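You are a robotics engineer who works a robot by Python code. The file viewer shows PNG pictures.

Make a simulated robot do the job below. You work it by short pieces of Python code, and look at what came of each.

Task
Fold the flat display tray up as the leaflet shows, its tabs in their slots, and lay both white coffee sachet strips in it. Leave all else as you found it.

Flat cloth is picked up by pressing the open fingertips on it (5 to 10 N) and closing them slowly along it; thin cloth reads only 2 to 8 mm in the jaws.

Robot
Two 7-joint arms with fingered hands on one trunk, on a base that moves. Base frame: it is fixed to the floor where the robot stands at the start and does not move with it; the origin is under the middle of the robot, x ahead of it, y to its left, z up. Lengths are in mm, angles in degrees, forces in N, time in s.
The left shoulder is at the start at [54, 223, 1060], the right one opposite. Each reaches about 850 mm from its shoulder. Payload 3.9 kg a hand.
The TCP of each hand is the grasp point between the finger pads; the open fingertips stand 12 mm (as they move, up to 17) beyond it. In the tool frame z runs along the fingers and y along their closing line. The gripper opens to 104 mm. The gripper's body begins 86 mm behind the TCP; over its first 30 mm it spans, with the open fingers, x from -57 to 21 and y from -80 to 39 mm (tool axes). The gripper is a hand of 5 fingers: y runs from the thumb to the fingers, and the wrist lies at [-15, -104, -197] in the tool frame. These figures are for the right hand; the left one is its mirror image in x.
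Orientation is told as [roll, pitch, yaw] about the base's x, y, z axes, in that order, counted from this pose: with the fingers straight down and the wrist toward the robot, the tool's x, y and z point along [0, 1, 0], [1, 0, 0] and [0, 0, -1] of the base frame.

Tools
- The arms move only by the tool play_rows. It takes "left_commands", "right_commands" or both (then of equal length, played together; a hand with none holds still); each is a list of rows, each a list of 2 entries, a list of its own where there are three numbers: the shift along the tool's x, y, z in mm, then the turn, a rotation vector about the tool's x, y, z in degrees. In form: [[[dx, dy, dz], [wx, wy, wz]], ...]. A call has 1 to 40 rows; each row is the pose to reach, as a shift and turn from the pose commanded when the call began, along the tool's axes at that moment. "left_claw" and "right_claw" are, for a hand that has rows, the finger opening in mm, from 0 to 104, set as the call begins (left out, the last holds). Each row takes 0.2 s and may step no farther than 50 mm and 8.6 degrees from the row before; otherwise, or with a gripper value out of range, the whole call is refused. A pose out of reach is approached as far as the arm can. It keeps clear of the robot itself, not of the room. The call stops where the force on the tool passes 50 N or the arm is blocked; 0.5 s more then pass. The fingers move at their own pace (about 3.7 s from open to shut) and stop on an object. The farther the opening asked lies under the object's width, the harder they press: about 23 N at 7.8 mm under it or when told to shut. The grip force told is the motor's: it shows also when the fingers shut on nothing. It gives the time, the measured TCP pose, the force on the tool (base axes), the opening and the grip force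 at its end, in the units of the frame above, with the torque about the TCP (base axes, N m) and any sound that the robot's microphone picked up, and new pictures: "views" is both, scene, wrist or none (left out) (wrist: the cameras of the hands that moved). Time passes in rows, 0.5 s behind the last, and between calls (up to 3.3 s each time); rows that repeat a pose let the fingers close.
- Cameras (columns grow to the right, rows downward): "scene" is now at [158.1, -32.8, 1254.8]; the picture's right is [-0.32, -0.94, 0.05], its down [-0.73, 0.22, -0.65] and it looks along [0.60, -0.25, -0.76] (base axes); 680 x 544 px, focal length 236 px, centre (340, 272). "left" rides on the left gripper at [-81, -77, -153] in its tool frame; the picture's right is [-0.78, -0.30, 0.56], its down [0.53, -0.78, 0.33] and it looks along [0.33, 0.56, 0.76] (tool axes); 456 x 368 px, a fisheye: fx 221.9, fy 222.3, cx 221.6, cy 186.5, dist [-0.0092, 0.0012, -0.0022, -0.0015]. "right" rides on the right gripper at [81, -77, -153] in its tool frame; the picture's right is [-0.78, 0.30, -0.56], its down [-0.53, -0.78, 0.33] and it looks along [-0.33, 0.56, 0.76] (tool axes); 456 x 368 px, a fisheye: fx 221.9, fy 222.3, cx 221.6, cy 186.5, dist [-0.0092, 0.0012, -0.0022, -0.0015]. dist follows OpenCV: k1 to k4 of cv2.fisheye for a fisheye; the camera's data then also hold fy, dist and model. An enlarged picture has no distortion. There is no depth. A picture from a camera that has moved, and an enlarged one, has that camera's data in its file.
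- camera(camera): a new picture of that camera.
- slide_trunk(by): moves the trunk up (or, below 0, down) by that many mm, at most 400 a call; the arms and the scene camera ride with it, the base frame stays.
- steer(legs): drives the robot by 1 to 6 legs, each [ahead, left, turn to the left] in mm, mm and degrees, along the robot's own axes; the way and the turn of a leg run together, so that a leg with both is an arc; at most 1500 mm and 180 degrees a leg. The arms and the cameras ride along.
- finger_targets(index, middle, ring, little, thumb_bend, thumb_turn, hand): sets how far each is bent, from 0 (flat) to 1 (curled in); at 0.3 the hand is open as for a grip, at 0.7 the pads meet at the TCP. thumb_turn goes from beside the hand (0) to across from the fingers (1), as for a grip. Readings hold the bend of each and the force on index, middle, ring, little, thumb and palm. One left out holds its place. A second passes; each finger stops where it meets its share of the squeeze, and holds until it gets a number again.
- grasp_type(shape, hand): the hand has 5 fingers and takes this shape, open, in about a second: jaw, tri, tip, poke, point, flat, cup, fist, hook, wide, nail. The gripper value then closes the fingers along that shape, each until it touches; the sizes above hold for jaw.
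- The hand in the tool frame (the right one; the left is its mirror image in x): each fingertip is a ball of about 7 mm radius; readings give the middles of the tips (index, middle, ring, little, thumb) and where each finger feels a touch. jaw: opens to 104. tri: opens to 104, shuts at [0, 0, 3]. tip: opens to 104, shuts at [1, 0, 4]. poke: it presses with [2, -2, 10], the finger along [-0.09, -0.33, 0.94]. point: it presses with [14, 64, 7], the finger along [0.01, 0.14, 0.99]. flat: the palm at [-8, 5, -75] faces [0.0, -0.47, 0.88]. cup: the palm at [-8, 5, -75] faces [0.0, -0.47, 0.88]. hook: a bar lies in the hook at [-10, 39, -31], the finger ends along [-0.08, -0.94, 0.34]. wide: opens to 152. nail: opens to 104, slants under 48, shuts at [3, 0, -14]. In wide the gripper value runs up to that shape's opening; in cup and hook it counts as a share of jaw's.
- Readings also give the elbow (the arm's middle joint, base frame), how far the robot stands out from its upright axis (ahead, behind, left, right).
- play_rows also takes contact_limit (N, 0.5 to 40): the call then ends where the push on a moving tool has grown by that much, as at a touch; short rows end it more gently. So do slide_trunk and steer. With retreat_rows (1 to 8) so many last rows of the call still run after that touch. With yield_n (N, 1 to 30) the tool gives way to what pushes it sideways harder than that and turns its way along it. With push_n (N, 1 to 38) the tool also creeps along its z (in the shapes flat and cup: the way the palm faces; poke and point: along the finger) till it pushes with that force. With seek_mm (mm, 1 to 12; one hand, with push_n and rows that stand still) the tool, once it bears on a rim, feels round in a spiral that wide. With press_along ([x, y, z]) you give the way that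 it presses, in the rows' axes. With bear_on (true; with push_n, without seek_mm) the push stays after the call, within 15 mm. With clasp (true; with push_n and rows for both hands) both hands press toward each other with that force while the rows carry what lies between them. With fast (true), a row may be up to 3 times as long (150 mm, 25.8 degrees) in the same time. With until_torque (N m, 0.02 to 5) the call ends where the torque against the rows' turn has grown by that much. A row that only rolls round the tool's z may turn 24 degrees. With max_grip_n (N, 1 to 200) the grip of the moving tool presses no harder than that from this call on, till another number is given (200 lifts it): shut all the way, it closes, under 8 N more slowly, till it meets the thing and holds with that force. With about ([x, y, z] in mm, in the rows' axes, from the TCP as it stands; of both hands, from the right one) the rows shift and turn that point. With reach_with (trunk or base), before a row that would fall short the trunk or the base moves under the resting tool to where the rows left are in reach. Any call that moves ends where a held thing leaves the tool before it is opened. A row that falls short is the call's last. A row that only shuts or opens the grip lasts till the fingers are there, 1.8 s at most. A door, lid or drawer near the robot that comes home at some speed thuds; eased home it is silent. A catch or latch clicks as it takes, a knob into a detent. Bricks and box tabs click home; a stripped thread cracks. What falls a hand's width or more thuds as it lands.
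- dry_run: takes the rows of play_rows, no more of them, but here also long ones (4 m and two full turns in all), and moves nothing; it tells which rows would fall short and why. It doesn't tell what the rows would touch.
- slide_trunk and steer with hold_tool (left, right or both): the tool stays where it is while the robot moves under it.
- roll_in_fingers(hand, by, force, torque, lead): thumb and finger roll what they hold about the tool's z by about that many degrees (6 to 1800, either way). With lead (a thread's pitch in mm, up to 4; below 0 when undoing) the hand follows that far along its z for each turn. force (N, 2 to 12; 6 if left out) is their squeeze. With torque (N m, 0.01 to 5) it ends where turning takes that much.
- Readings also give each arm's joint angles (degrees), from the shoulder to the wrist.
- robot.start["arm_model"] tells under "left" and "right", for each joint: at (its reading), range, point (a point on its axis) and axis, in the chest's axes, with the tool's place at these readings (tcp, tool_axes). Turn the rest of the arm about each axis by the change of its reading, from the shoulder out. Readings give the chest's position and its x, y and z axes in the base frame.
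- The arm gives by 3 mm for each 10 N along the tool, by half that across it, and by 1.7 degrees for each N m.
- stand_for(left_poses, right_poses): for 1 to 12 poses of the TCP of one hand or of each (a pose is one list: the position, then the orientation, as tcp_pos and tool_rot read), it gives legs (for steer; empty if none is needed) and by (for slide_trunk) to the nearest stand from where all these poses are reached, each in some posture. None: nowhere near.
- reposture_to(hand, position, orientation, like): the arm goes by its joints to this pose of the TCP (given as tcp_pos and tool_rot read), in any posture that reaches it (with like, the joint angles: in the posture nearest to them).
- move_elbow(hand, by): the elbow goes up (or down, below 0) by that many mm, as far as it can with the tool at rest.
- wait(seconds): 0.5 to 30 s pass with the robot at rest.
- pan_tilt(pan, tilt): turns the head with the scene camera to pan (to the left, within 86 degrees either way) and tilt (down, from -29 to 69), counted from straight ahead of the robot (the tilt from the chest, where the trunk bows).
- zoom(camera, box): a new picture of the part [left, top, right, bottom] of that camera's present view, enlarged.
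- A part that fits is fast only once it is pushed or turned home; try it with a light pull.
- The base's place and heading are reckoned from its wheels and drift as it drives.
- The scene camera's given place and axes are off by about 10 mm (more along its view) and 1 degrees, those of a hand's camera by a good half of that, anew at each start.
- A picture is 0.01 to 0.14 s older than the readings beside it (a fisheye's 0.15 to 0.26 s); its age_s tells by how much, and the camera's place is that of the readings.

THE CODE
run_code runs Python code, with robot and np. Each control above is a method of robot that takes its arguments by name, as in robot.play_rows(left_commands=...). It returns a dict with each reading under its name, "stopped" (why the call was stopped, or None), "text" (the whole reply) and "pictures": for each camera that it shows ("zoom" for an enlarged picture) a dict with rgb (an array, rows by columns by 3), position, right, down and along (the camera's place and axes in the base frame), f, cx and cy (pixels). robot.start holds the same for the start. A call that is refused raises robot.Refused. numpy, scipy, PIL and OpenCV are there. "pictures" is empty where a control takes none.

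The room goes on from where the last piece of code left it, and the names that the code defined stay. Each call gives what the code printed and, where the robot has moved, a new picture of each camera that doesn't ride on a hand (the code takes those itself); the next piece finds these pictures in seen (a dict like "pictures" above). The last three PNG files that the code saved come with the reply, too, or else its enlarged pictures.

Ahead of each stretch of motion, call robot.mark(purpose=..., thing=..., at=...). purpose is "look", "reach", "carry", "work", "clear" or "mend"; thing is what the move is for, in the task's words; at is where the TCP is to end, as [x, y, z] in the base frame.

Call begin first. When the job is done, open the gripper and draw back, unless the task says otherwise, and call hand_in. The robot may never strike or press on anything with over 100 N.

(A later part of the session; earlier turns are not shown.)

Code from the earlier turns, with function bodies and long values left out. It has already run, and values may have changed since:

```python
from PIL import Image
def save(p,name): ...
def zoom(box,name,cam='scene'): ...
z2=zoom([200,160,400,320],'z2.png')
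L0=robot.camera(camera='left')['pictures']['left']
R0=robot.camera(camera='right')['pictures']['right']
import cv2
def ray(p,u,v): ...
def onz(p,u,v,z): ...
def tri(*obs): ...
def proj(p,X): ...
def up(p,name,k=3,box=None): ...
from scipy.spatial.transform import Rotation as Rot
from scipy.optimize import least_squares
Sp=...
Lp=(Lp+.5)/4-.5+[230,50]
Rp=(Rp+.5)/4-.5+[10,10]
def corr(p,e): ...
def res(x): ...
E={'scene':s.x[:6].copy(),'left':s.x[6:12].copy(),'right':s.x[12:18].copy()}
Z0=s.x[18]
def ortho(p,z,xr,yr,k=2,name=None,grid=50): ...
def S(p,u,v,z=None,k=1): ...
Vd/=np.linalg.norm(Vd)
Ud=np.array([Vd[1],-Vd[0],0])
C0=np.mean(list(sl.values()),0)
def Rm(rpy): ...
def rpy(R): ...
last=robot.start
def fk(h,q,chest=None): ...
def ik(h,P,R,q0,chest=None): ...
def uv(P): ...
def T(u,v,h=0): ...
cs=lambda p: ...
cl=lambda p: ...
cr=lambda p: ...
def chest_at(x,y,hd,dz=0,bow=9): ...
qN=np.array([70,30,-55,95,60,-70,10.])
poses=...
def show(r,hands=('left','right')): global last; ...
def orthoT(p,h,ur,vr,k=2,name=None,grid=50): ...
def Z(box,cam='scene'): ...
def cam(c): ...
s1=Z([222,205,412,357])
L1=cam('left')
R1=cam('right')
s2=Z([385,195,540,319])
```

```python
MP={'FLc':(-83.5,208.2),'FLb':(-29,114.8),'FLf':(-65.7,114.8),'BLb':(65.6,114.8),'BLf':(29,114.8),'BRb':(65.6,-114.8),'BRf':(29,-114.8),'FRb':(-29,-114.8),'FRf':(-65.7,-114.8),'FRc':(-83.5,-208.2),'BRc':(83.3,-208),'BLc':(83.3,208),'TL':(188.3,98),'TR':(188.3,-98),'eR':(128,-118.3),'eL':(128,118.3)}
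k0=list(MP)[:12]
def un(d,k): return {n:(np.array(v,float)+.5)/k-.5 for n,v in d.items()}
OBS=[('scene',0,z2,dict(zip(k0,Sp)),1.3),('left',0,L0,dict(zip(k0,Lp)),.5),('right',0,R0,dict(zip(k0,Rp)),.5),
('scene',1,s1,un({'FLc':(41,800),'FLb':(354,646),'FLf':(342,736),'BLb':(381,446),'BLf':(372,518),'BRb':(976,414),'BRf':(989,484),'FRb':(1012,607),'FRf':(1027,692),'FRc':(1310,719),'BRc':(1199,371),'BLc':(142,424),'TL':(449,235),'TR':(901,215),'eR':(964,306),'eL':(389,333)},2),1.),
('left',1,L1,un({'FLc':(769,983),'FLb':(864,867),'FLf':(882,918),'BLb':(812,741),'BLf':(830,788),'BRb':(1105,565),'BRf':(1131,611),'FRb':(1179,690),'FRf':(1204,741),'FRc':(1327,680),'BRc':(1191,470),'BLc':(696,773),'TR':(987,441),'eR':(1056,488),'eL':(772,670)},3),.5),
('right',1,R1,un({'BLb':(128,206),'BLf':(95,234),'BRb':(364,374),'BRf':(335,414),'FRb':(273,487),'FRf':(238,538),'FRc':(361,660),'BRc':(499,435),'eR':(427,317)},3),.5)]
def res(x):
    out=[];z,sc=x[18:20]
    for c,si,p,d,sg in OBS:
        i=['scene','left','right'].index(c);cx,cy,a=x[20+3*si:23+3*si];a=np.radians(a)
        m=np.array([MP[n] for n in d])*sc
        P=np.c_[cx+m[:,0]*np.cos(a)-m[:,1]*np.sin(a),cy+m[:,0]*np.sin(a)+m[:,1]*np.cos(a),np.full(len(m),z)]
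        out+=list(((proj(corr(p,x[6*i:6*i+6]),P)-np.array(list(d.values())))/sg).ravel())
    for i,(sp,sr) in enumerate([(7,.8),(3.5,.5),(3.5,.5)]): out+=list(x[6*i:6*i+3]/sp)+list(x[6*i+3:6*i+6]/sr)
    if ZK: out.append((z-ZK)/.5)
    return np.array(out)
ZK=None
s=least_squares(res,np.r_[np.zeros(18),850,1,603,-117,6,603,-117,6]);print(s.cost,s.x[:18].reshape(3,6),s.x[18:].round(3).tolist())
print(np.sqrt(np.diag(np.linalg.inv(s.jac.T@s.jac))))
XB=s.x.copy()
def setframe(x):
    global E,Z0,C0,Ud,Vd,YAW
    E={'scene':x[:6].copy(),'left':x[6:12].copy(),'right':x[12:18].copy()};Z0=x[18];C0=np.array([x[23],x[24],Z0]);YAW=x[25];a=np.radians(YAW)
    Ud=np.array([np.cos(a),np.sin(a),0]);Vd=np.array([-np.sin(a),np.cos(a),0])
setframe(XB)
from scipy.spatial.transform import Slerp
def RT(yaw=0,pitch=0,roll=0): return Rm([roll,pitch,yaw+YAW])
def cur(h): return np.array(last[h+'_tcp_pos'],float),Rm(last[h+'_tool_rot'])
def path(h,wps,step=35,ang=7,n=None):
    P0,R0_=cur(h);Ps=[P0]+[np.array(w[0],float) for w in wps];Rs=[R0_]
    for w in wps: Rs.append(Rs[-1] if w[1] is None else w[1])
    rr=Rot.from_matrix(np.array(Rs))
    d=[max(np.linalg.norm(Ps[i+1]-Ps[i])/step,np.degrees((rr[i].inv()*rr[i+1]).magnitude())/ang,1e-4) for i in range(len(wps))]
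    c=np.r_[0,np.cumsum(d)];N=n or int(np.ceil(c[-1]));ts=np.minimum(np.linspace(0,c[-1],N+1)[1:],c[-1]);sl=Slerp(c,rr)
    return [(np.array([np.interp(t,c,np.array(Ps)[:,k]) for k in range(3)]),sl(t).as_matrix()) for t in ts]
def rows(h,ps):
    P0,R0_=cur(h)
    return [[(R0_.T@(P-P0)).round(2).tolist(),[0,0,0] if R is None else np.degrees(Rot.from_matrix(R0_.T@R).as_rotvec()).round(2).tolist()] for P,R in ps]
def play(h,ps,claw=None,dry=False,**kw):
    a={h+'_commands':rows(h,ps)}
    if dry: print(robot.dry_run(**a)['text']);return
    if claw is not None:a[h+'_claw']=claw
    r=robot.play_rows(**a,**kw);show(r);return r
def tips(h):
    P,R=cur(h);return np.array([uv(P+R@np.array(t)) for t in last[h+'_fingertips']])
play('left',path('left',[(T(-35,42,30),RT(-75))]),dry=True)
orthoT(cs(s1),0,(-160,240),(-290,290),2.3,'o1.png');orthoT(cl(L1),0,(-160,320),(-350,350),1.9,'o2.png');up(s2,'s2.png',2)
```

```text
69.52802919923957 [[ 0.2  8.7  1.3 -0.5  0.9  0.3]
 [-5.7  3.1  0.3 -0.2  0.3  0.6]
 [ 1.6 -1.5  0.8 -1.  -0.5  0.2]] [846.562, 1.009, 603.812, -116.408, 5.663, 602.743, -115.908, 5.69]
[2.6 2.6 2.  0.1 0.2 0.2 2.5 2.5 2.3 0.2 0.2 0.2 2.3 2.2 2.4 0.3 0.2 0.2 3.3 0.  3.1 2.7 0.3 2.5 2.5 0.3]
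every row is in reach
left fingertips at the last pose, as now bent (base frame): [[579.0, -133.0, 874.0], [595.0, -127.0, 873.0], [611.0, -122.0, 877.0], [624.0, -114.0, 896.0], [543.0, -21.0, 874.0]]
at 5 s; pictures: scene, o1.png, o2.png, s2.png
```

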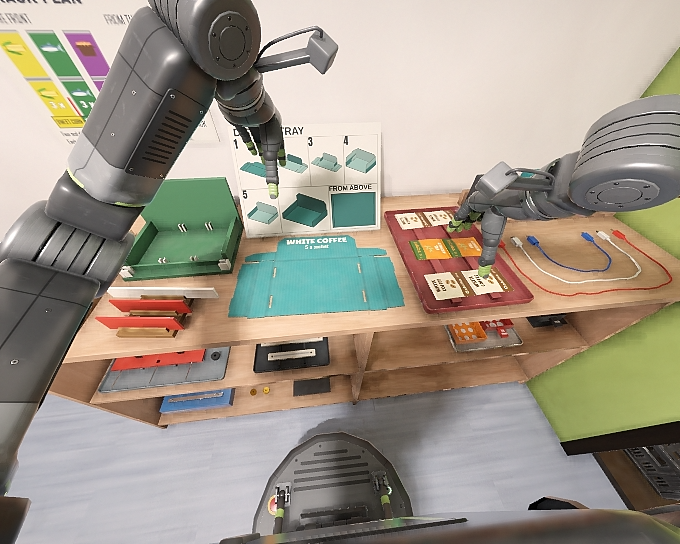

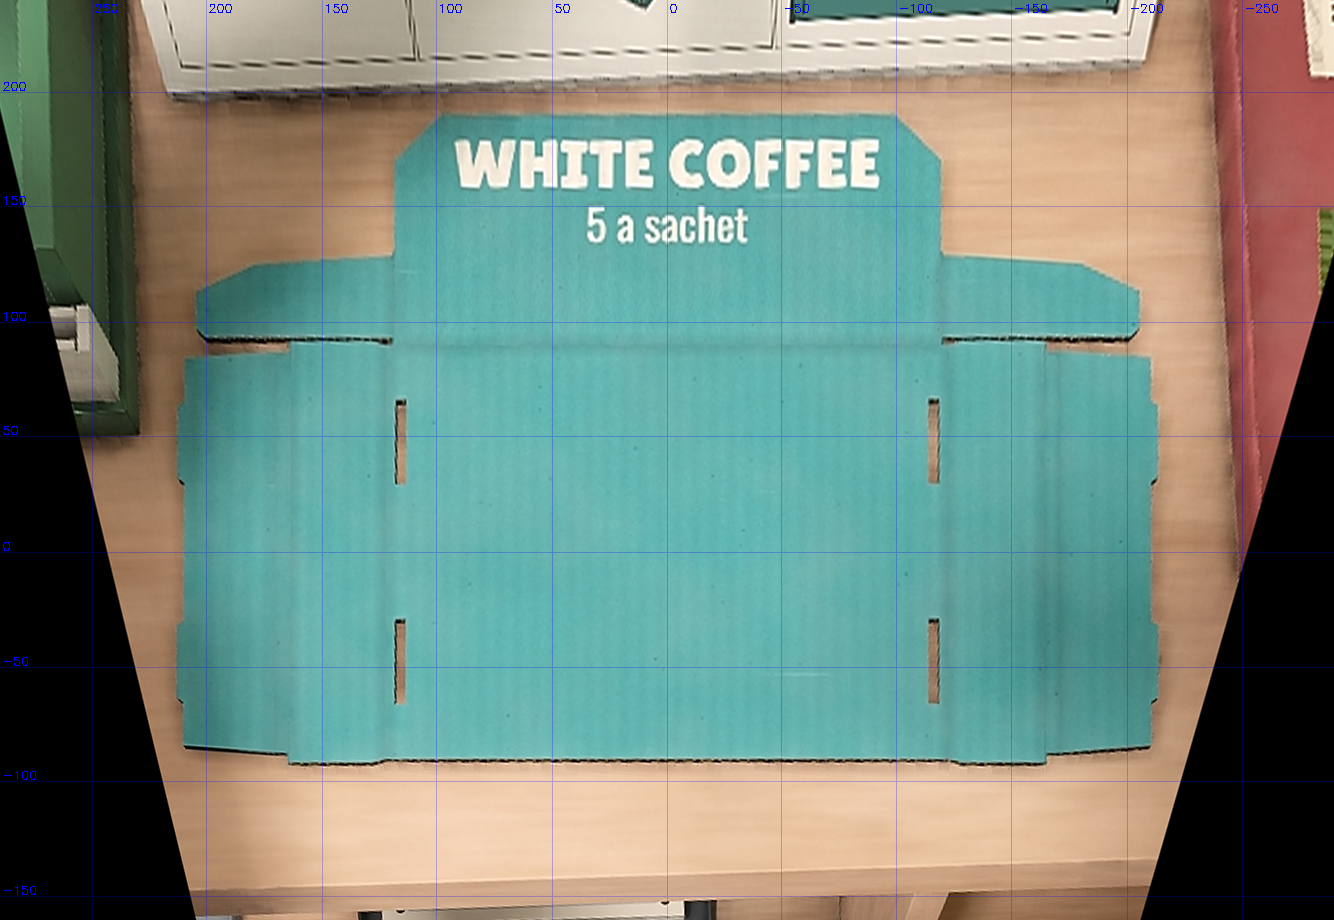

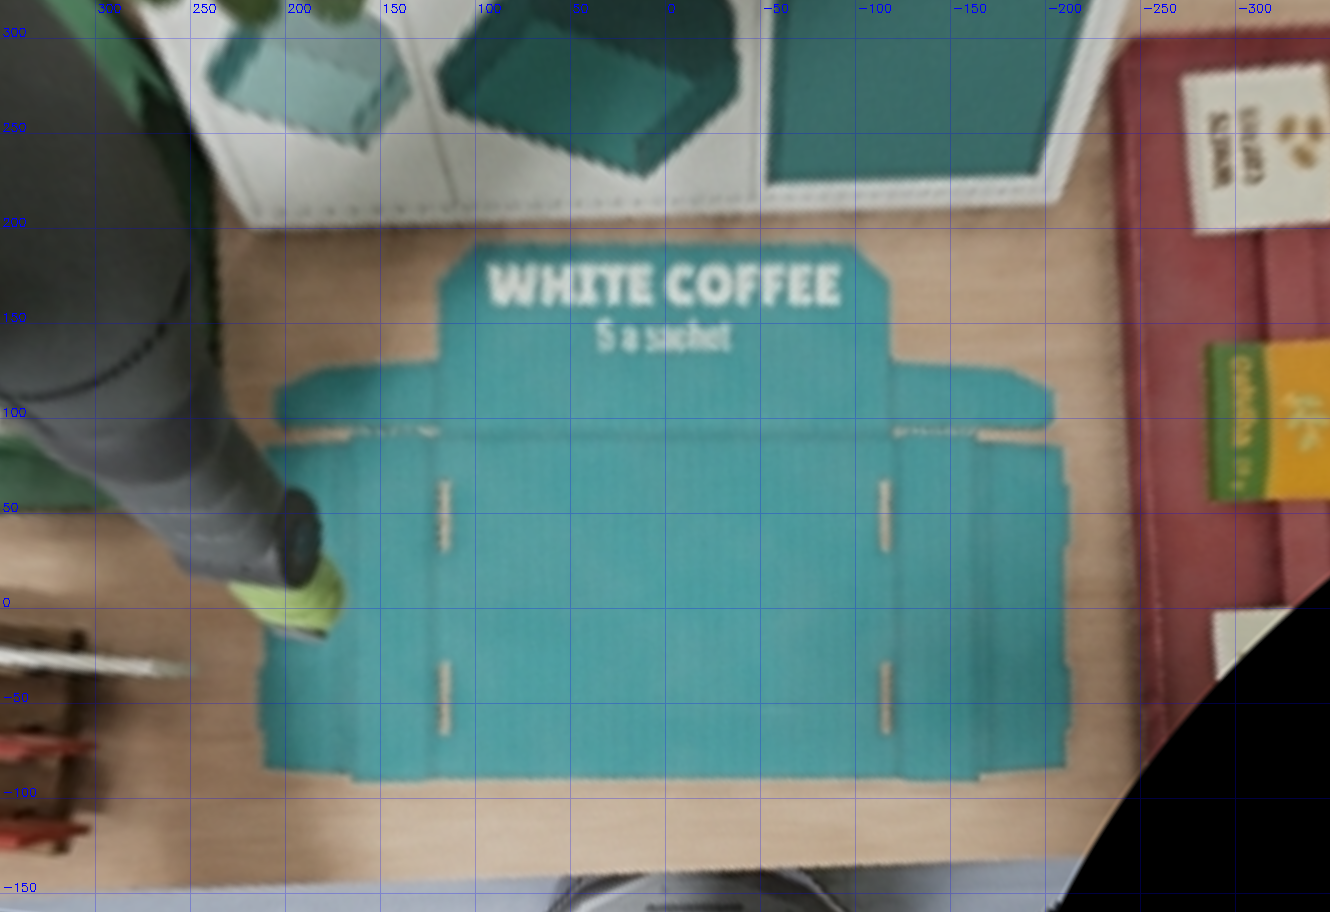

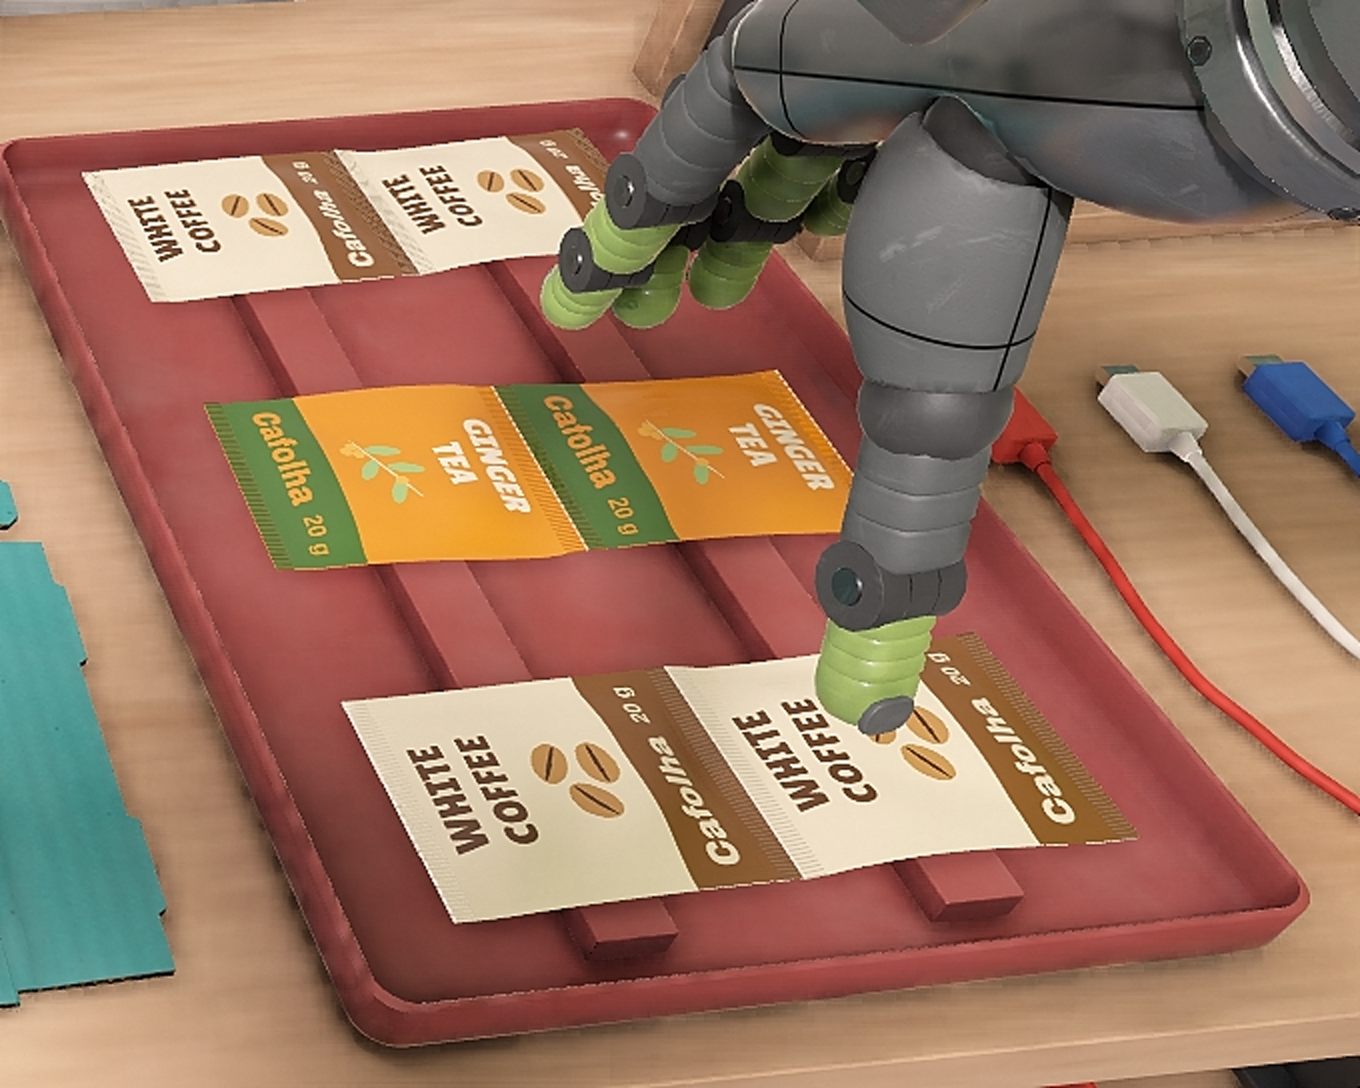

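```python
def mark(p,t,at): robot.mark(purpose=p,thing=t,at=[round(float(x),1) for x in at])
mark('reach','flat display tray',T(-33,42,11))
play('left',path('left',[(T(-33,42,50),RT(-85)),(T(-33,42,24),None)]))
play('left',path('left',[(T(-33,42,0),RT(-85))],step=2.5),contact_limit=3)
print(tips('left'),last['left_joint angles'],last['left_elbow'])
```

```text
t 8.8 stopped None
left uvh [-32.2  43.6  23.8] rot [0.1, -0.3, -79.3] F [0.5, -0.1, -0.4] gap 103.6 ff [0.1, 0.0, 0.0, 0.1, 0.0, 0.0]
right uvh [ -91.5 -279.9  197. ] rot [0.1, 0.1, 6.8] F [-0.9, 0.1, -0.1] gap 104.1 ff [0.1, 0.1, 0.0, 0.0, 0.0, 0.0]
  > left joints allow a turn about the tool's z of: [140.0, -180.0]
t 10.4 stopped stopped in row 6 (left hand): the force on the tool changed by as much as was asked; the commanded pose now lies on the row's line, as far along as the tool got
left uvh [-33.8  43.2  17.9] rot [0.3, -0.5, -79.3] F [-0.4, 0.9, -0.2] gap 103.9 ff [0.0, 0.4, 0.0, 0.0, 0.0, 0.0]
right uvh [ -91.7 -280.   197. ] rot [0.1, 0.1, 6.8] F [-0.8, 0.4, 0.3] gap 104.1 ff [0.0, 0.0, 0.0, 0.0, 0.0, 0.0]
  > left_touch: [-, [6.7, 62.2, 12.4], -, -, -]
  > left joints allow a turn about the tool's z of: [140.0, -110.0]
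  > stopped in row 6 (left hand): the force on the tool changed by as much as was asked; the commanded pose now lies on the row's line, as far along as the tool got
[[-34.5 -15.5  15.5]
 [-17.9 -14.1  14.4]
 [ -0.5 -15.   18.5]
 [ 14.4  -9.   37.4]
 [-39.5 102.2  15.4]] [58.9, 29.1, -53.0, 94.6, 81.0, -76.8, -34.7] [336.4, 222.7, 977.2]
at 10 s; pictures: scene
```

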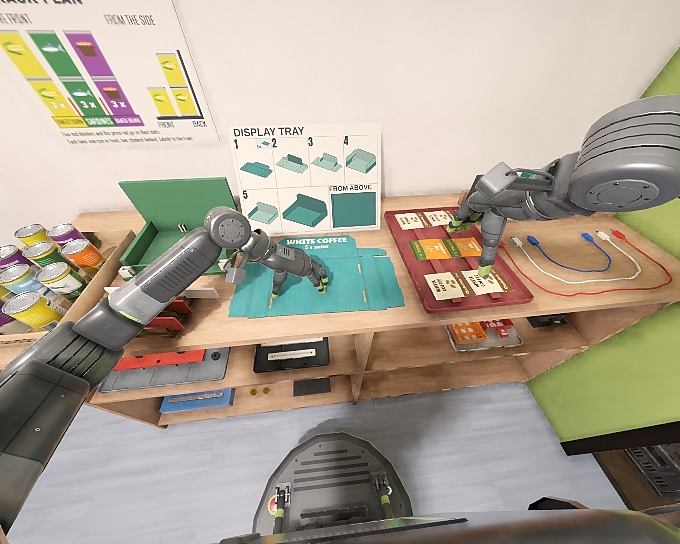

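```python
ZK=852.0
s=least_squares(res,XB);XB=s.x.copy();setframe(XB);print(s.cost,s.x[:18].reshape(3,6),s.x[18:].round(3).tolist())
show(robot.finger_targets(hand='left',index=.2,middle=.2,ring=.22,little=.2,thumb_bend=.27))
print(last['left_fingertips'],last['left_bend']);print(tips('left'))
p=Z([255,250,345,322]);up(p,'a.png',2)
```

```text
70.88733097228679 [[ 0.4  6.7 -0.2 -0.5  0.9  0.3]
 [-6.4  3.2 -2.8 -0.2  0.3  0.6]
 [ 2.8 -2.  -2.3 -0.9 -0.5  0.3]] [851.875, 1.003, 601.266, -116.511, 5.647, 601.177, -116.856, 5.671]
t 11.5 stopped None
left uvh [-32.3  43.5  12.7] rot [0.3, 0.0, -79.3] F [0.5, -0.4, 0.0] gap 119.7 ff [0.1, 0.0, 0.1, 0.0, 0.1, 0.1]
right uvh [ -89.8 -279.2  191.7] rot [0.1, 0.1, 6.8] F [-1.0, -0.9, 0.1] gap 104.1 ff [0.0, 0.0, 0.0, 0.0, 0.0, 0.0]
  > left_mean force: [0.04, 0.12, 0.13]
  > right_mean force: [0.08, 0.05, -0.12]
[[-7.6, 71.6, -3.6], [11.3, 76.2, -0.5], [27.5, 69.8, -4.5], [45.7, 63.7, -24.9], [0.2, -61.8, 0.6]] [0.2, 0.2, 0.22, 0.2, 0.24, 0.97]
[[-33.7 -28.5  16.3]
 [-14.4 -31.5  13.3]
 [  1.1 -23.7  17.4]
 [ 18.6 -16.   37.9]
 [-37.6 105.   12.1]]
at 12 s; pictures: scene, a.png
```

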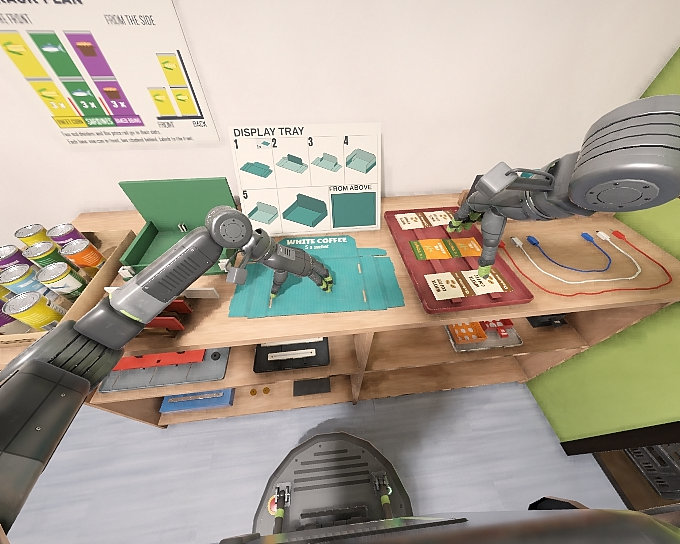

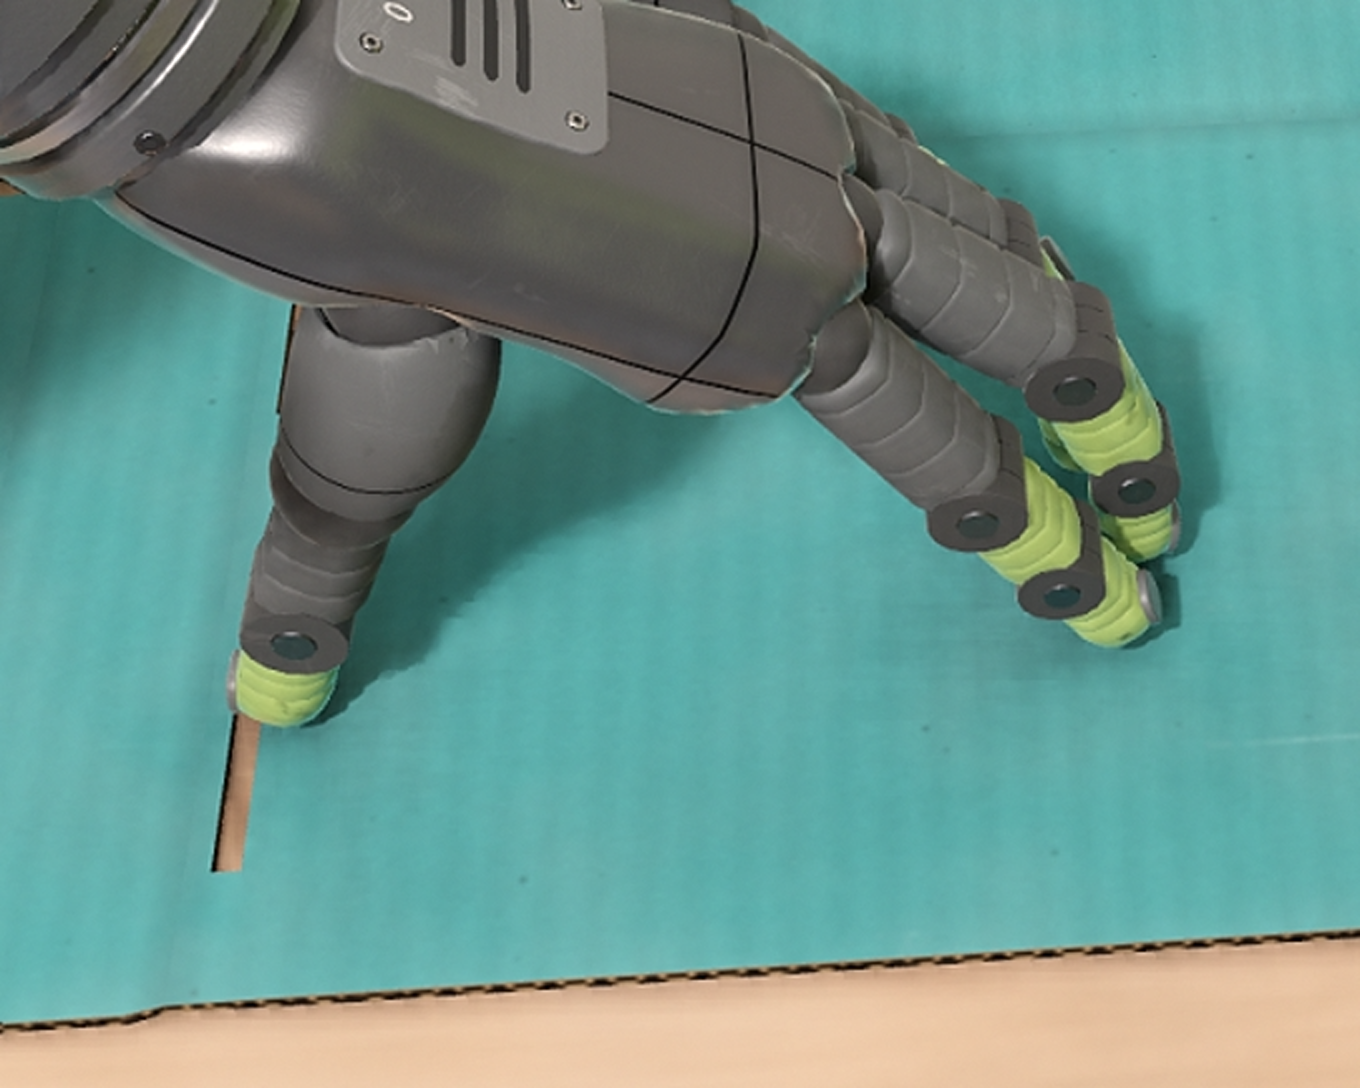

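```python
P,R=cur('left');R2=R@Rot.from_rotvec([np.radians(1.1),0,0]).as_matrix()
mark('work','flat display tray',P-42*Ud-8*Vd-[0,0,5])
play('left',[(P-[0,0,1.5],R2)]*5,push_n=5,bear_on=True)
P,R=cur('left')
play('left',[(P+(-42*Ud-8*Vd)*t,None) for t in [.06,.16,.3,.45,.6,.74,.86,.95,1]],push_n=5,bear_on=True)
s1=Z([222,205,412,357]);orthoT(cs(s1),0,(-160,240),(-290,290),2.3,'o1.png');
```

```text
t 13.1 stopped None
left uvh [-31.3  43.4   7.2] rot [-0.1, 0.4, -79.3] F [0.1, 0.4, 6.0] gap 120.4 ff [0.1, 4.0, 0.0, 0.0, 1.1, 0.1]
right uvh [ -90.4 -278.1  192.1] rot [0.1, 0.1, 6.8] F [-0.5, -0.2, 0.4] gap 104.1 ff [0.1, 0.0, 0.0, 0.0, 0.0, 0.1]
  > left_mean force: [-0.22, 0.77, 4.54]
  > left_still pressing with: 5
  > left_touch: [-, [9.7, 79.6, 5.7], -, -, [-0.9, -61.9, 7.1]]
  > right_mean force: [0.19, -0.07, 0.01]
  > left joints allow a turn about the tool's z of: [140.0, -110.0]
t 15.4 stopped None
left uvh [-70.9  35.3   7.6] rot [0.1, 0.6, -79.1] F [2.0, 0.8, 5.1] gap 120.1 ff [0.0, 3.4, 0.0, 0.0, 1.2, 0.0]
right uvh [ -90.2 -278.   192.2] rot [0.1, 0.1, 6.8] F [0.2, 0.4, 0.4] gap 104.1 ff [0.0, 0.1, 0.0, 0.0, 0.0, 0.1]
  > left_still pressing with: 5
  > left_touch: [-, [9.1, 81.5, 5.4], -, -, [1.4, -62.7, 6.9]]
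  > left joints allow a turn about the tool's z of: [160.0, -100.0]
at 15 s; pictures: scene, o1.png
```

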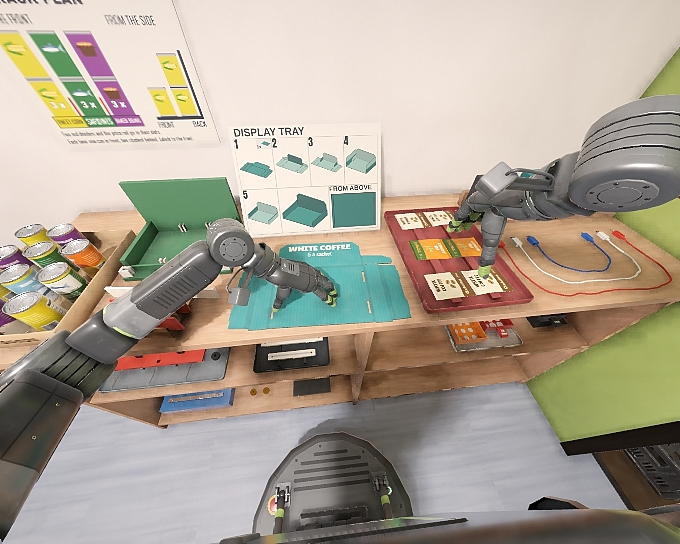

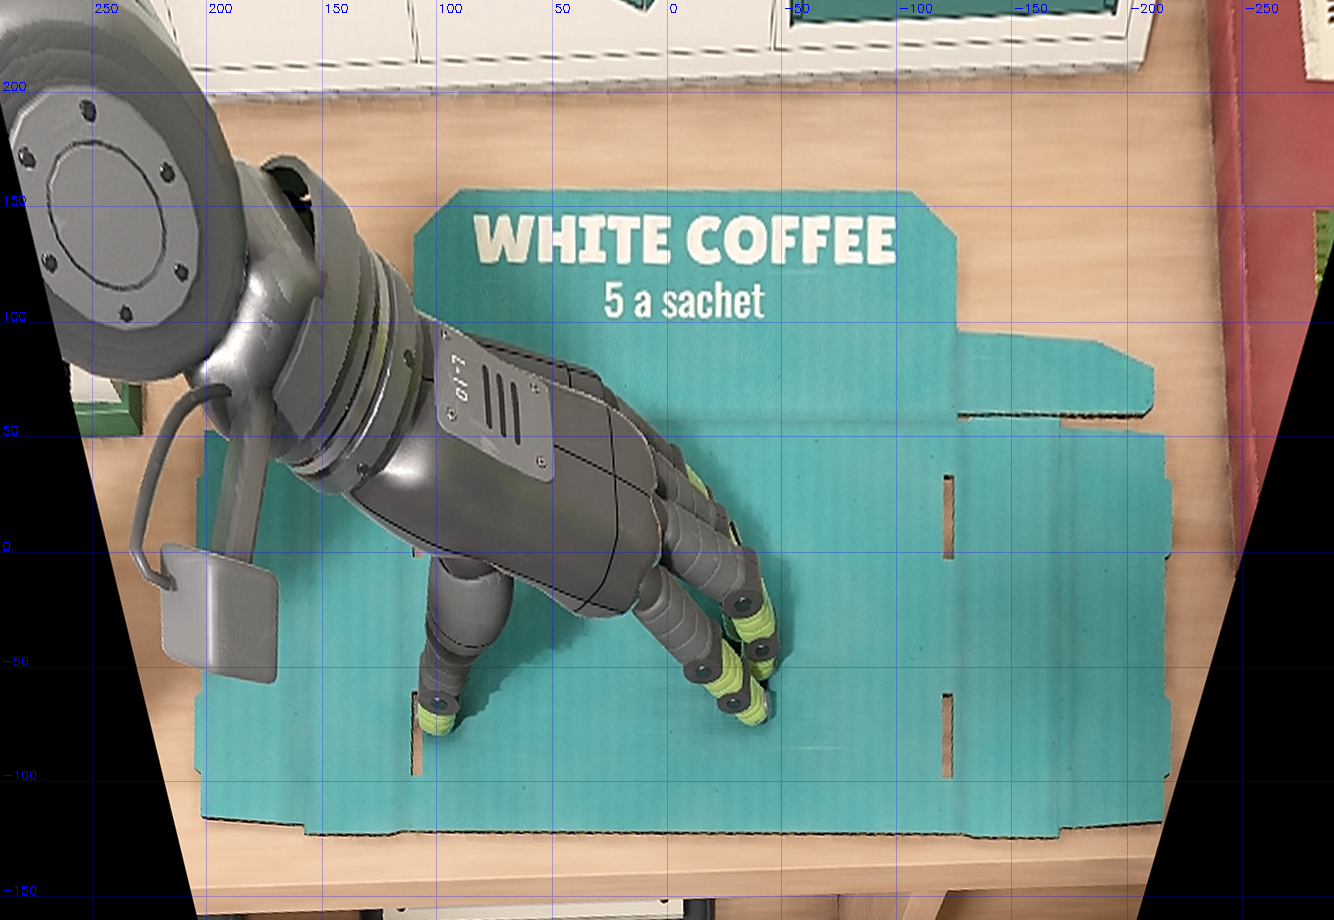

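```python
qR=np.array(last['right_joint angles']);print(qR)
for tgt in [T(110,-100,90),T(60,-150,130)]:
    q1,e=ik('right',tgt,RT(0),np.array([72,22,-62,85,35,-80,55.]));print(q1,e)
    for t in np.linspace(0,1,9):
        p,r,pp=fk('right',qR+(q1-qR)*t);print(uv(p),rpy(r),uv(pp[3]),uv(pp[5]))
for w in [[(T(135,-88,60),RT(0)),(T(135,-88,0),RT(0))],[(T(135,-88,60),RT(0,10)),(T(135,-88,0),RT(0,10))]]:
    play('right',path('right',w),dry=True)
```

```text
[ -5.8 126.7  18.2 131.4  87.2 -48.6  63.2]
[ 81.5  26.  -70.9  86.2  46.6 -82.1  56.8] 0.0003276366654854325
[ -92.6 -278.9  193.9] [-0.  -0.   6.8] [-409.3 -493.   479.4] [-196.7 -295.9  391.2]
[ -68.  -354.9  203.7] [ 6.4 -4.2 -5.3] [-444.2 -532.7  421.2] [-191.3 -368.6  389.8]
[ -52.3 -406.6  182.5] [ 13.4  -3.8 -14.3] [-454.7 -556.2  351.5] [-182.6 -423.3  363.6]
[ -31.9 -421.4  141.1] [ 18.8  -0.4 -18.8] [-438.5 -562.1  281.8] [-160.4 -448.5  322.1]
[  -2.  -396.2   96.5] [ 21.9   3.7 -18.5] [-398.  -550.2  223.4] [-122.4 -437.9  280.4]
[  33.4 -337.7   64.2] [ 22.    6.7 -14.4] [-340.3 -521.3  185.4] [ -74.8 -391.5  252.4]
[  66.6 -259.2   52.2] [18.6  7.3 -8.1] [-275.4 -477.4  173.4] [ -30. -315.  246.]
[  92.4 -176.    61.4] [11.3  5.  -1.1] [-214.3 -421.2  188.2] [  -0.5 -218.9  260.3]
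[ 110. -100.   90.] [ 0.  -0.   5.7] [-167.5 -356.1  225.8] [   5.6 -115.   287.3]
[ 85.7  38.  -71.3 101.4  53.7 -86.3  59.7] 0.0037689837478284056
[ -92.6 -278.9  193.9] [-0.  -0.   6.8] [-409.3 -493.   479.4] [-196.7 -295.9  391.2]
[ -78.4 -346.8  202.5] [ 5.1 -3.3 -4.3] [-445.7 -529.1  429.1] [-197.9 -358.9  391.3]
[ -70.1 -390.3  187.3] [ 11.   -3.  -12.2] [-459.8 -552.5  367.9] [-195.  -405.1  372.3]
[ -56.7 -402.1  157.4] [ 16.   -0.4 -16. ] [-449.1 -562.2  305.8] [-180.3 -427.1  342.2]
[ -34.4 -381.9  125.9] [ 19.1   2.9 -15.7] [-415.4 -557.7  252.8] [-151.8 -420.6  312.4]
[  -6.6 -335.8  104. ] [ 19.6   5.2 -12. ] [-364.3 -539.6  217.4] [-114.6 -385.7  293.5]
[  20.8 -274.3   97.4] [16.8  5.6 -6.4] [-304.2 -508.9  205.1] [ -78.1 -326.4  291.2]
[  43.3 -209.1  106.6] [10.4  3.9 -0.2] [-244.7 -467.3  217.5] [ -52.5 -249.8  304.6]
[  60. -150.  130.] [0.  0.  5.7] [-195.4 -416.9  252.4] [ -44.4 -165.   327.3]
right hand would fall short: row 8, 9, 10, 11 (row 8: joint 1, 2 at its end (1 is at the shoulder); short by 38.0 mm and 0.0 degrees; another posture of the arm reaches the last pose; with reach_with the robot looks for a place from which the rows are in reach)
right fingertips at the last pose, as now bent (base frame): [[801.0, -180.0, 850.0], [803.0, -197.0, 849.0], [805.0, -214.0, 853.0], [804.0, -229.0, 872.0], [685.0, -198.0, 851.0]]
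right hand would fall short: row 7, 8, 9, 10, 11 (row 7: joint 1, 2 at its end (1 is at the shoulder); short by 14.0 mm and 1.0 degrees; another posture of the arm reaches the last pose; with reach_with the robot looks for a place from which the rows are in reach)
right fingertips at the last pose, as now bent (base frame): [[799.0, -181.0, 840.0], [802.0, -197.0, 839.0], [804.0, -214.0, 843.0], [807.0, -229.0, 862.0], [685.0, -198.0, 861.0]]
at 15 s; pictures: scene
```

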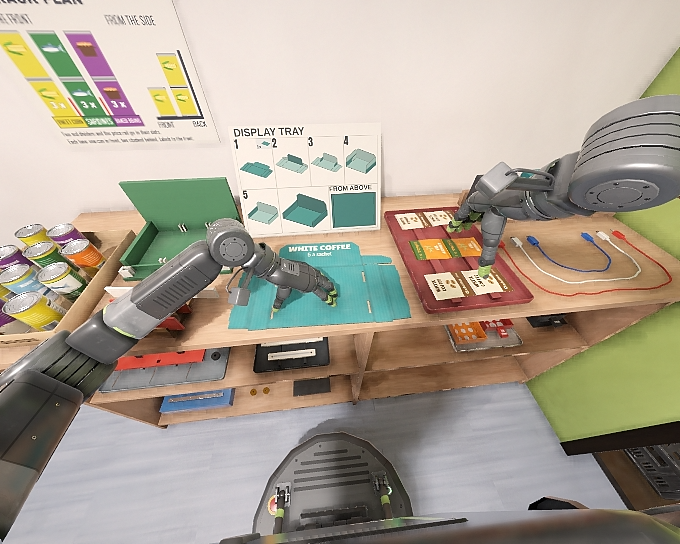

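```python
P,R=cur('left')
play('left',[(P,None)]*3,push_n=13,bear_on=True)
tgt=T(95,-115,115)
mark('reach','back wall of the display tray',tgt)
show(robot.grasp_type(shape='nail',hand='right'));print(last['right_fingertips'],last['right_bend'])
q1,e=ik('right',tgt,RT(0),np.array([72,22,-62,85,35,-80,55.]))
show(robot.reposture_to(hand='right',position=tgt.tolist(),orientation=[0,0,float(YAW)],like=q1.tolist()))
print(last['right_joint angles'])
```

```text
t 16.3 stopped None
left uvh [-71.1  35.5   8. ] rot [0.5, -0.1, -78.8] F [2.9, 2.3, 12.5] gap 120.6 ff [0.0, 8.8, 0.0, 0.0, 3.9, 0.0]
right uvh [ -90.6 -277.8  192.3] rot [0.1, 0.1, 6.8] F [0.1, -0.3, -0.1] gap 104.1 ff [0.0, 0.0, 0.0, 0.0, 0.0, 0.1]
  > left_mean force: [2.68, 1.48, 10.52]
  > left_still pressing with: 13
  > left_touch: [-, [8.9, 80.5, 6.6], -, -, [0.5, -61.3, 5.9]]
  > right_mean force: [-0.23, 0.07, 0.02]
  > left joints allow a turn about the tool's z of: [160.0, -100.0]
t 17.2 stopped None
left uvh [-73.1  33.8   6.5] rot [0.4, 0.1, -79.4] F [0.5, 2.0, 12.6] gap 120.9 ff [0.0, 9.1, 0.0, 0.0, 3.2, 0.0]
right uvh [ -91.4 -279.5  193.2] rot [0.1, 0.0, 6.8] F [0.4, 0.5, -0.7] gap 103.3 ff [0.0, 0.0, 0.1, 0.0, 0.0, 0.0]
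  > left_still pressing with: 13
  > left_touch: [-, [9.6, 80.8, 6.2], -, -, [2.1, -62.6, 5.9]]
[[1.0, 58.2, 2.5], [-9.0, -3.3, -45.3], [-25.3, -7.3, -52.4], [-36.6, -8.5, -57.1], [-0.9, -59.1, 2.5]] [0.31, 0.92, 0.93, 0.93, 0.3, 0.97]
t 21.6 stopped None
left uvh [-71.8  36.7   7.3] rot [0.3, 0.1, -78.9] F [1.7, 2.5, 14.6] gap 120.0 ff [0.0, 8.5, 0.1, 0.1, 5.5, 0.0]
right uvh [  95.7 -114.7  114.3] rot [0.0, -0.1, 5.6] F [-0.2, 0.5, 0.0] gap 104.0 ff [0.0, 0.0, 0.1, 0.0, 0.0, 0.1]
  > left_still pressing with: 13
  > left_touch: [-, [8.6, 81.8, 6.3], -, -, [1.1, -61.8, 6.8]]
[81.8, 29.2, -67.7, 91.7, 47.9, -86.3, 56.5]
at 22 s; pictures: scene
```

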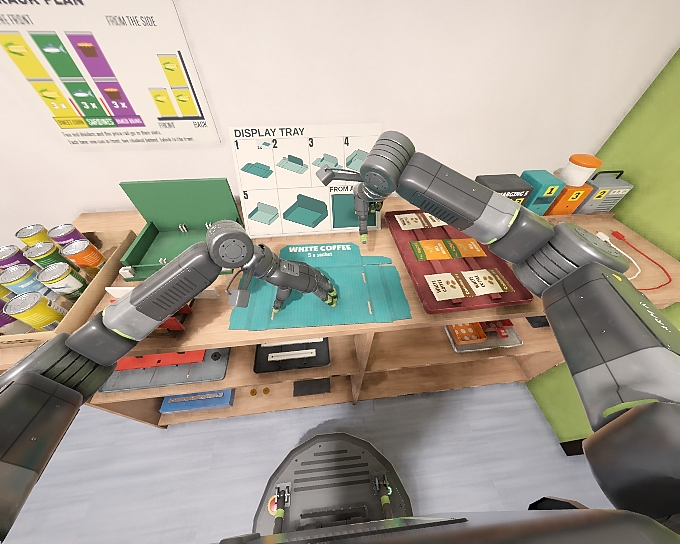

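```python
mark('reach','back wall of the display tray',T(138,-88,22))
play('right',path('right',[(T(138,-88,22),RT(0))],n=12),claw=36)
print(last['right_fingertips'],last['right_bend']);print(tips('right'))
R1=cam('right');up(R1,'R.png',2)
g=Z([170,150,290,270],'right');up(g,'g.png',2)
L1=cam('left');up(L1,'L.png',2)
```

```text
t 24.3 stopped None
left uvh [-71.9  36.8   7.3] rot [0.3, 0.2, -78.9] F [2.6, 1.7, 12.4] gap 120.0 ff [0.1, 7.5, 0.1, 0.1, 4.6, 0.0]
right uvh [136.6 -88.3  22.3] rot [0.1, 0.3, 5.6] F [-0.4, 0.1, 0.4] gap 35.6 ff [0.0, 0.0, 0.0, 0.1, 0.0, 0.0]
  > left_still pressing with: 13
  > left_touch: [-, [9.0, 81.4, 6.1], -, -, [0.9, -61.6, 6.0]]
  > right joints allow a turn about the tool's z of: [80.0, -90.0]
[[2.0, 24.5, -12.8], [-8.7, -3.3, -46.8], [-25.0, -7.0, -54.3], [-37.1, -8.1, -62.2], [1.8, -26.4, -15.0]] [0.67, 0.93, 0.95, 0.96, 0.47, 1.0]
[[ 161.1  -86.3   35. ]
 [ 133.5  -97.    69.1]
 [ 129.8 -113.4   76.6]
 [ 128.7 -125.5   84.5]
 [ 110.3  -86.5   37.5]]
at 24 s; pictures: scene, R.png, g.png, L.png
```

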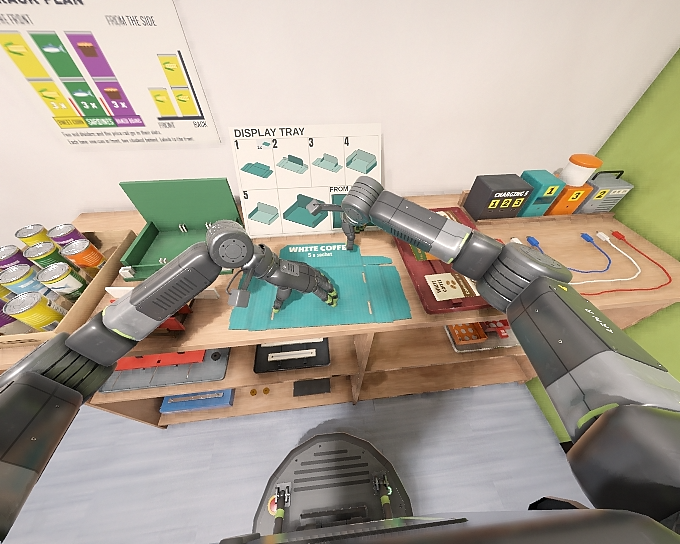

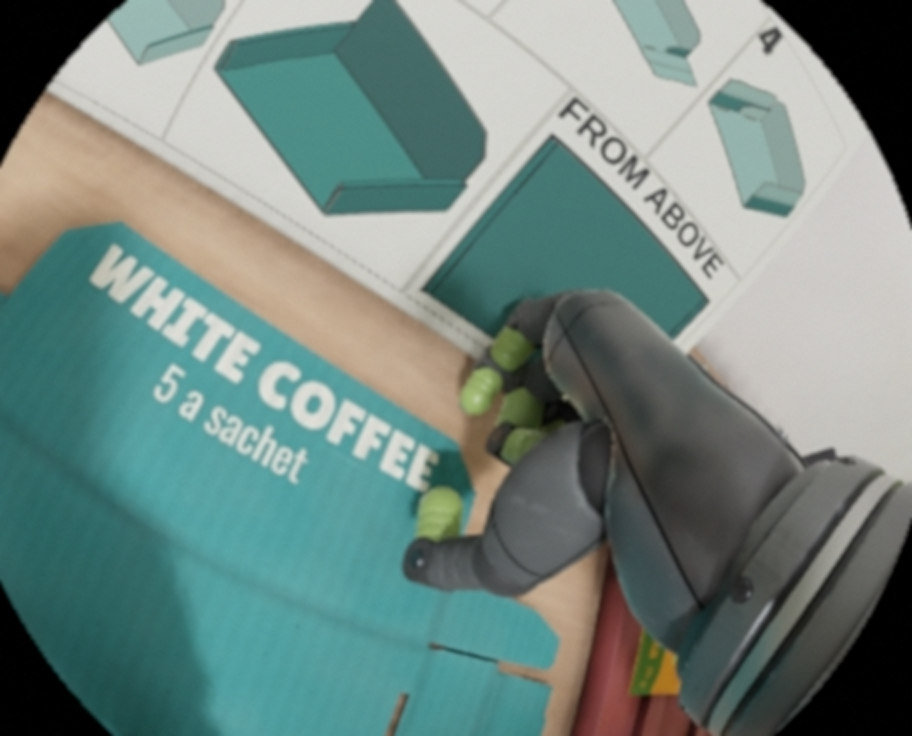

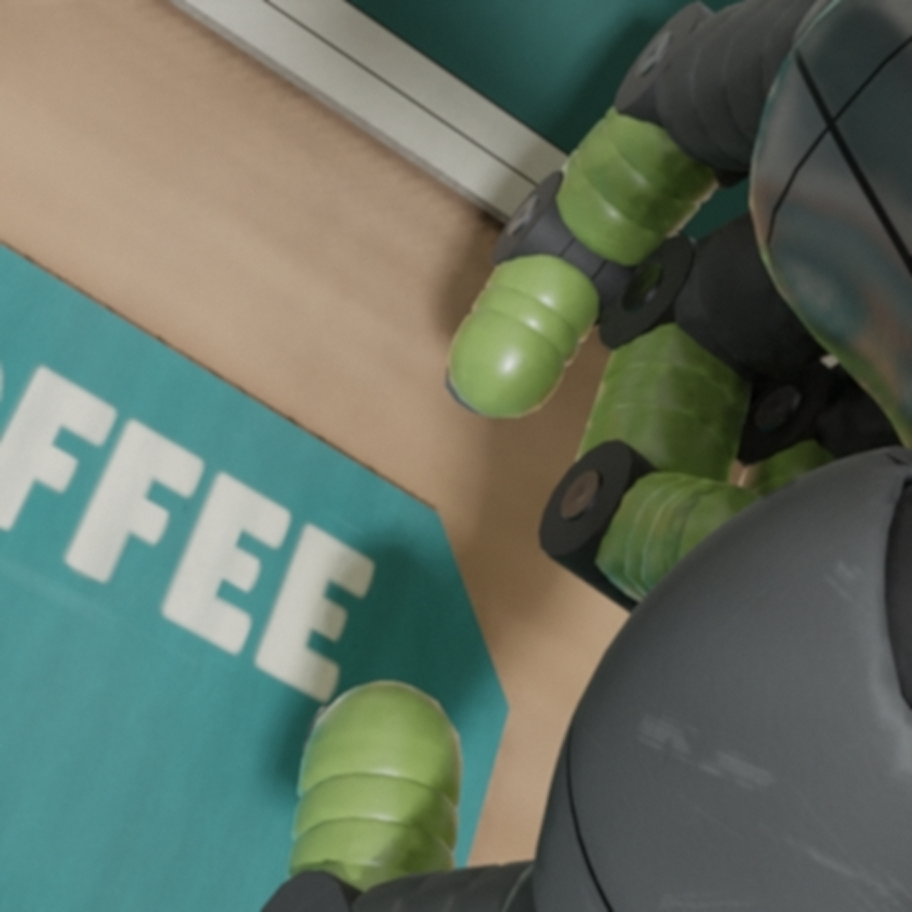

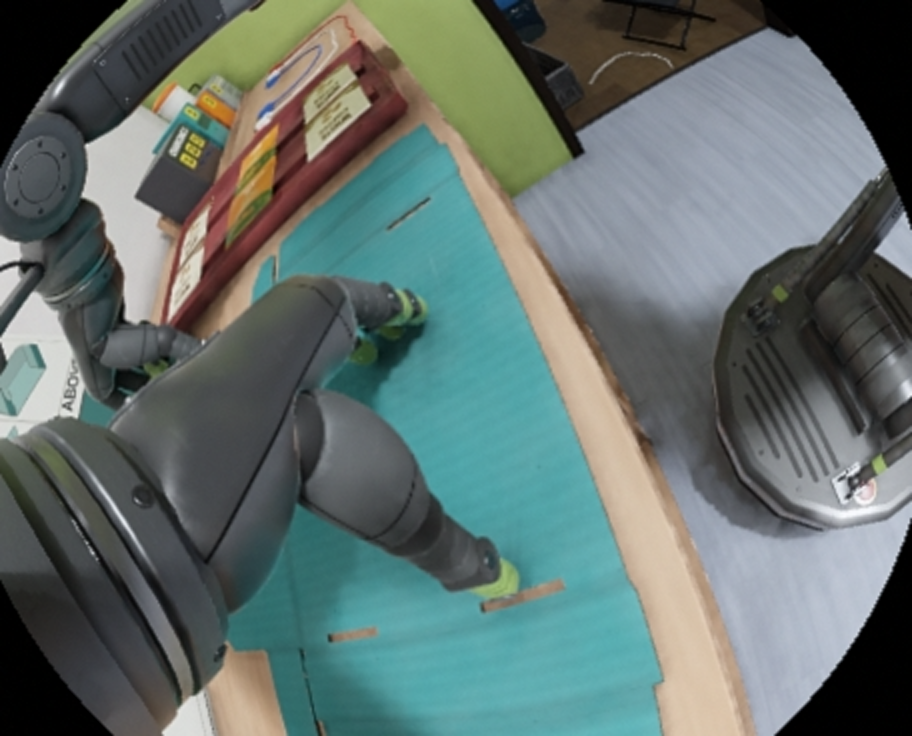

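```python
def tool_plane(h,p,u,v,k=1,x=2):
    P,R=cur(h);o,d=ray(p,(u+.5)/k-.5,(v+.5)/k-.5);o=R.T@(o-P);d=R.T@d
    return o+d*(x-o[0])/d[0]
P,R=cur('right')
for f in (lambda p:p,cr):
    print([proj(f(g),P+R@np.array(last['right_fingertips'][i]))*2+.5 for i in (0,4)])
    for q in [(503,365),(566,243),(695,75),(381,757)]: print(tool_plane('right',f(g),*q,k=2))
    print(tool_plane('right',f(R1),432,563,k=2))
    print('edge',uv(onz(f(g),437/2,507/2,Z0)),uv(onz(f(g),0,243/2,Z0)),'leaflet',uv(onz(f(g),490/2,220/2,Z0-3)))
s1=Z([222,205,412,357]);orthoT(cs(s1),0,(-160,240),(-290,290),2.3,'o1.png');orthoT(cr(R1),0,(-160,240),(-290,290),2.3,'o2.png');
```

```text
[array([507.3, 358. ]), array([396.3, 755.3])]
[  2.   23.6 -12.3]
[  2.   40.3 -18.2]
[  2.   59.  -35.9]
[  2.  -26.4 -12.5]
[  2.  -48.7 -18.5]
edge [ 158.1 -102.9    0. ] [156.7 -32.    0. ] leaflet [209.  -97.6  -3. ]
[array([495.7, 347.5]), array([383.7, 740. ])]
[  2.   20.8 -15.8]
[  2.   37.1 -21.7]
[  2.   55.5 -39.4]
[  2.  -28.4 -15.9]
[  2.  -50.4 -21.8]
edge [ 156.7 -104.6    0. ] [156.2 -32.9   0. ] leaflet [207.6 -99.4  -3. ]
at 24 s; pictures: o1.png, o2.png
```

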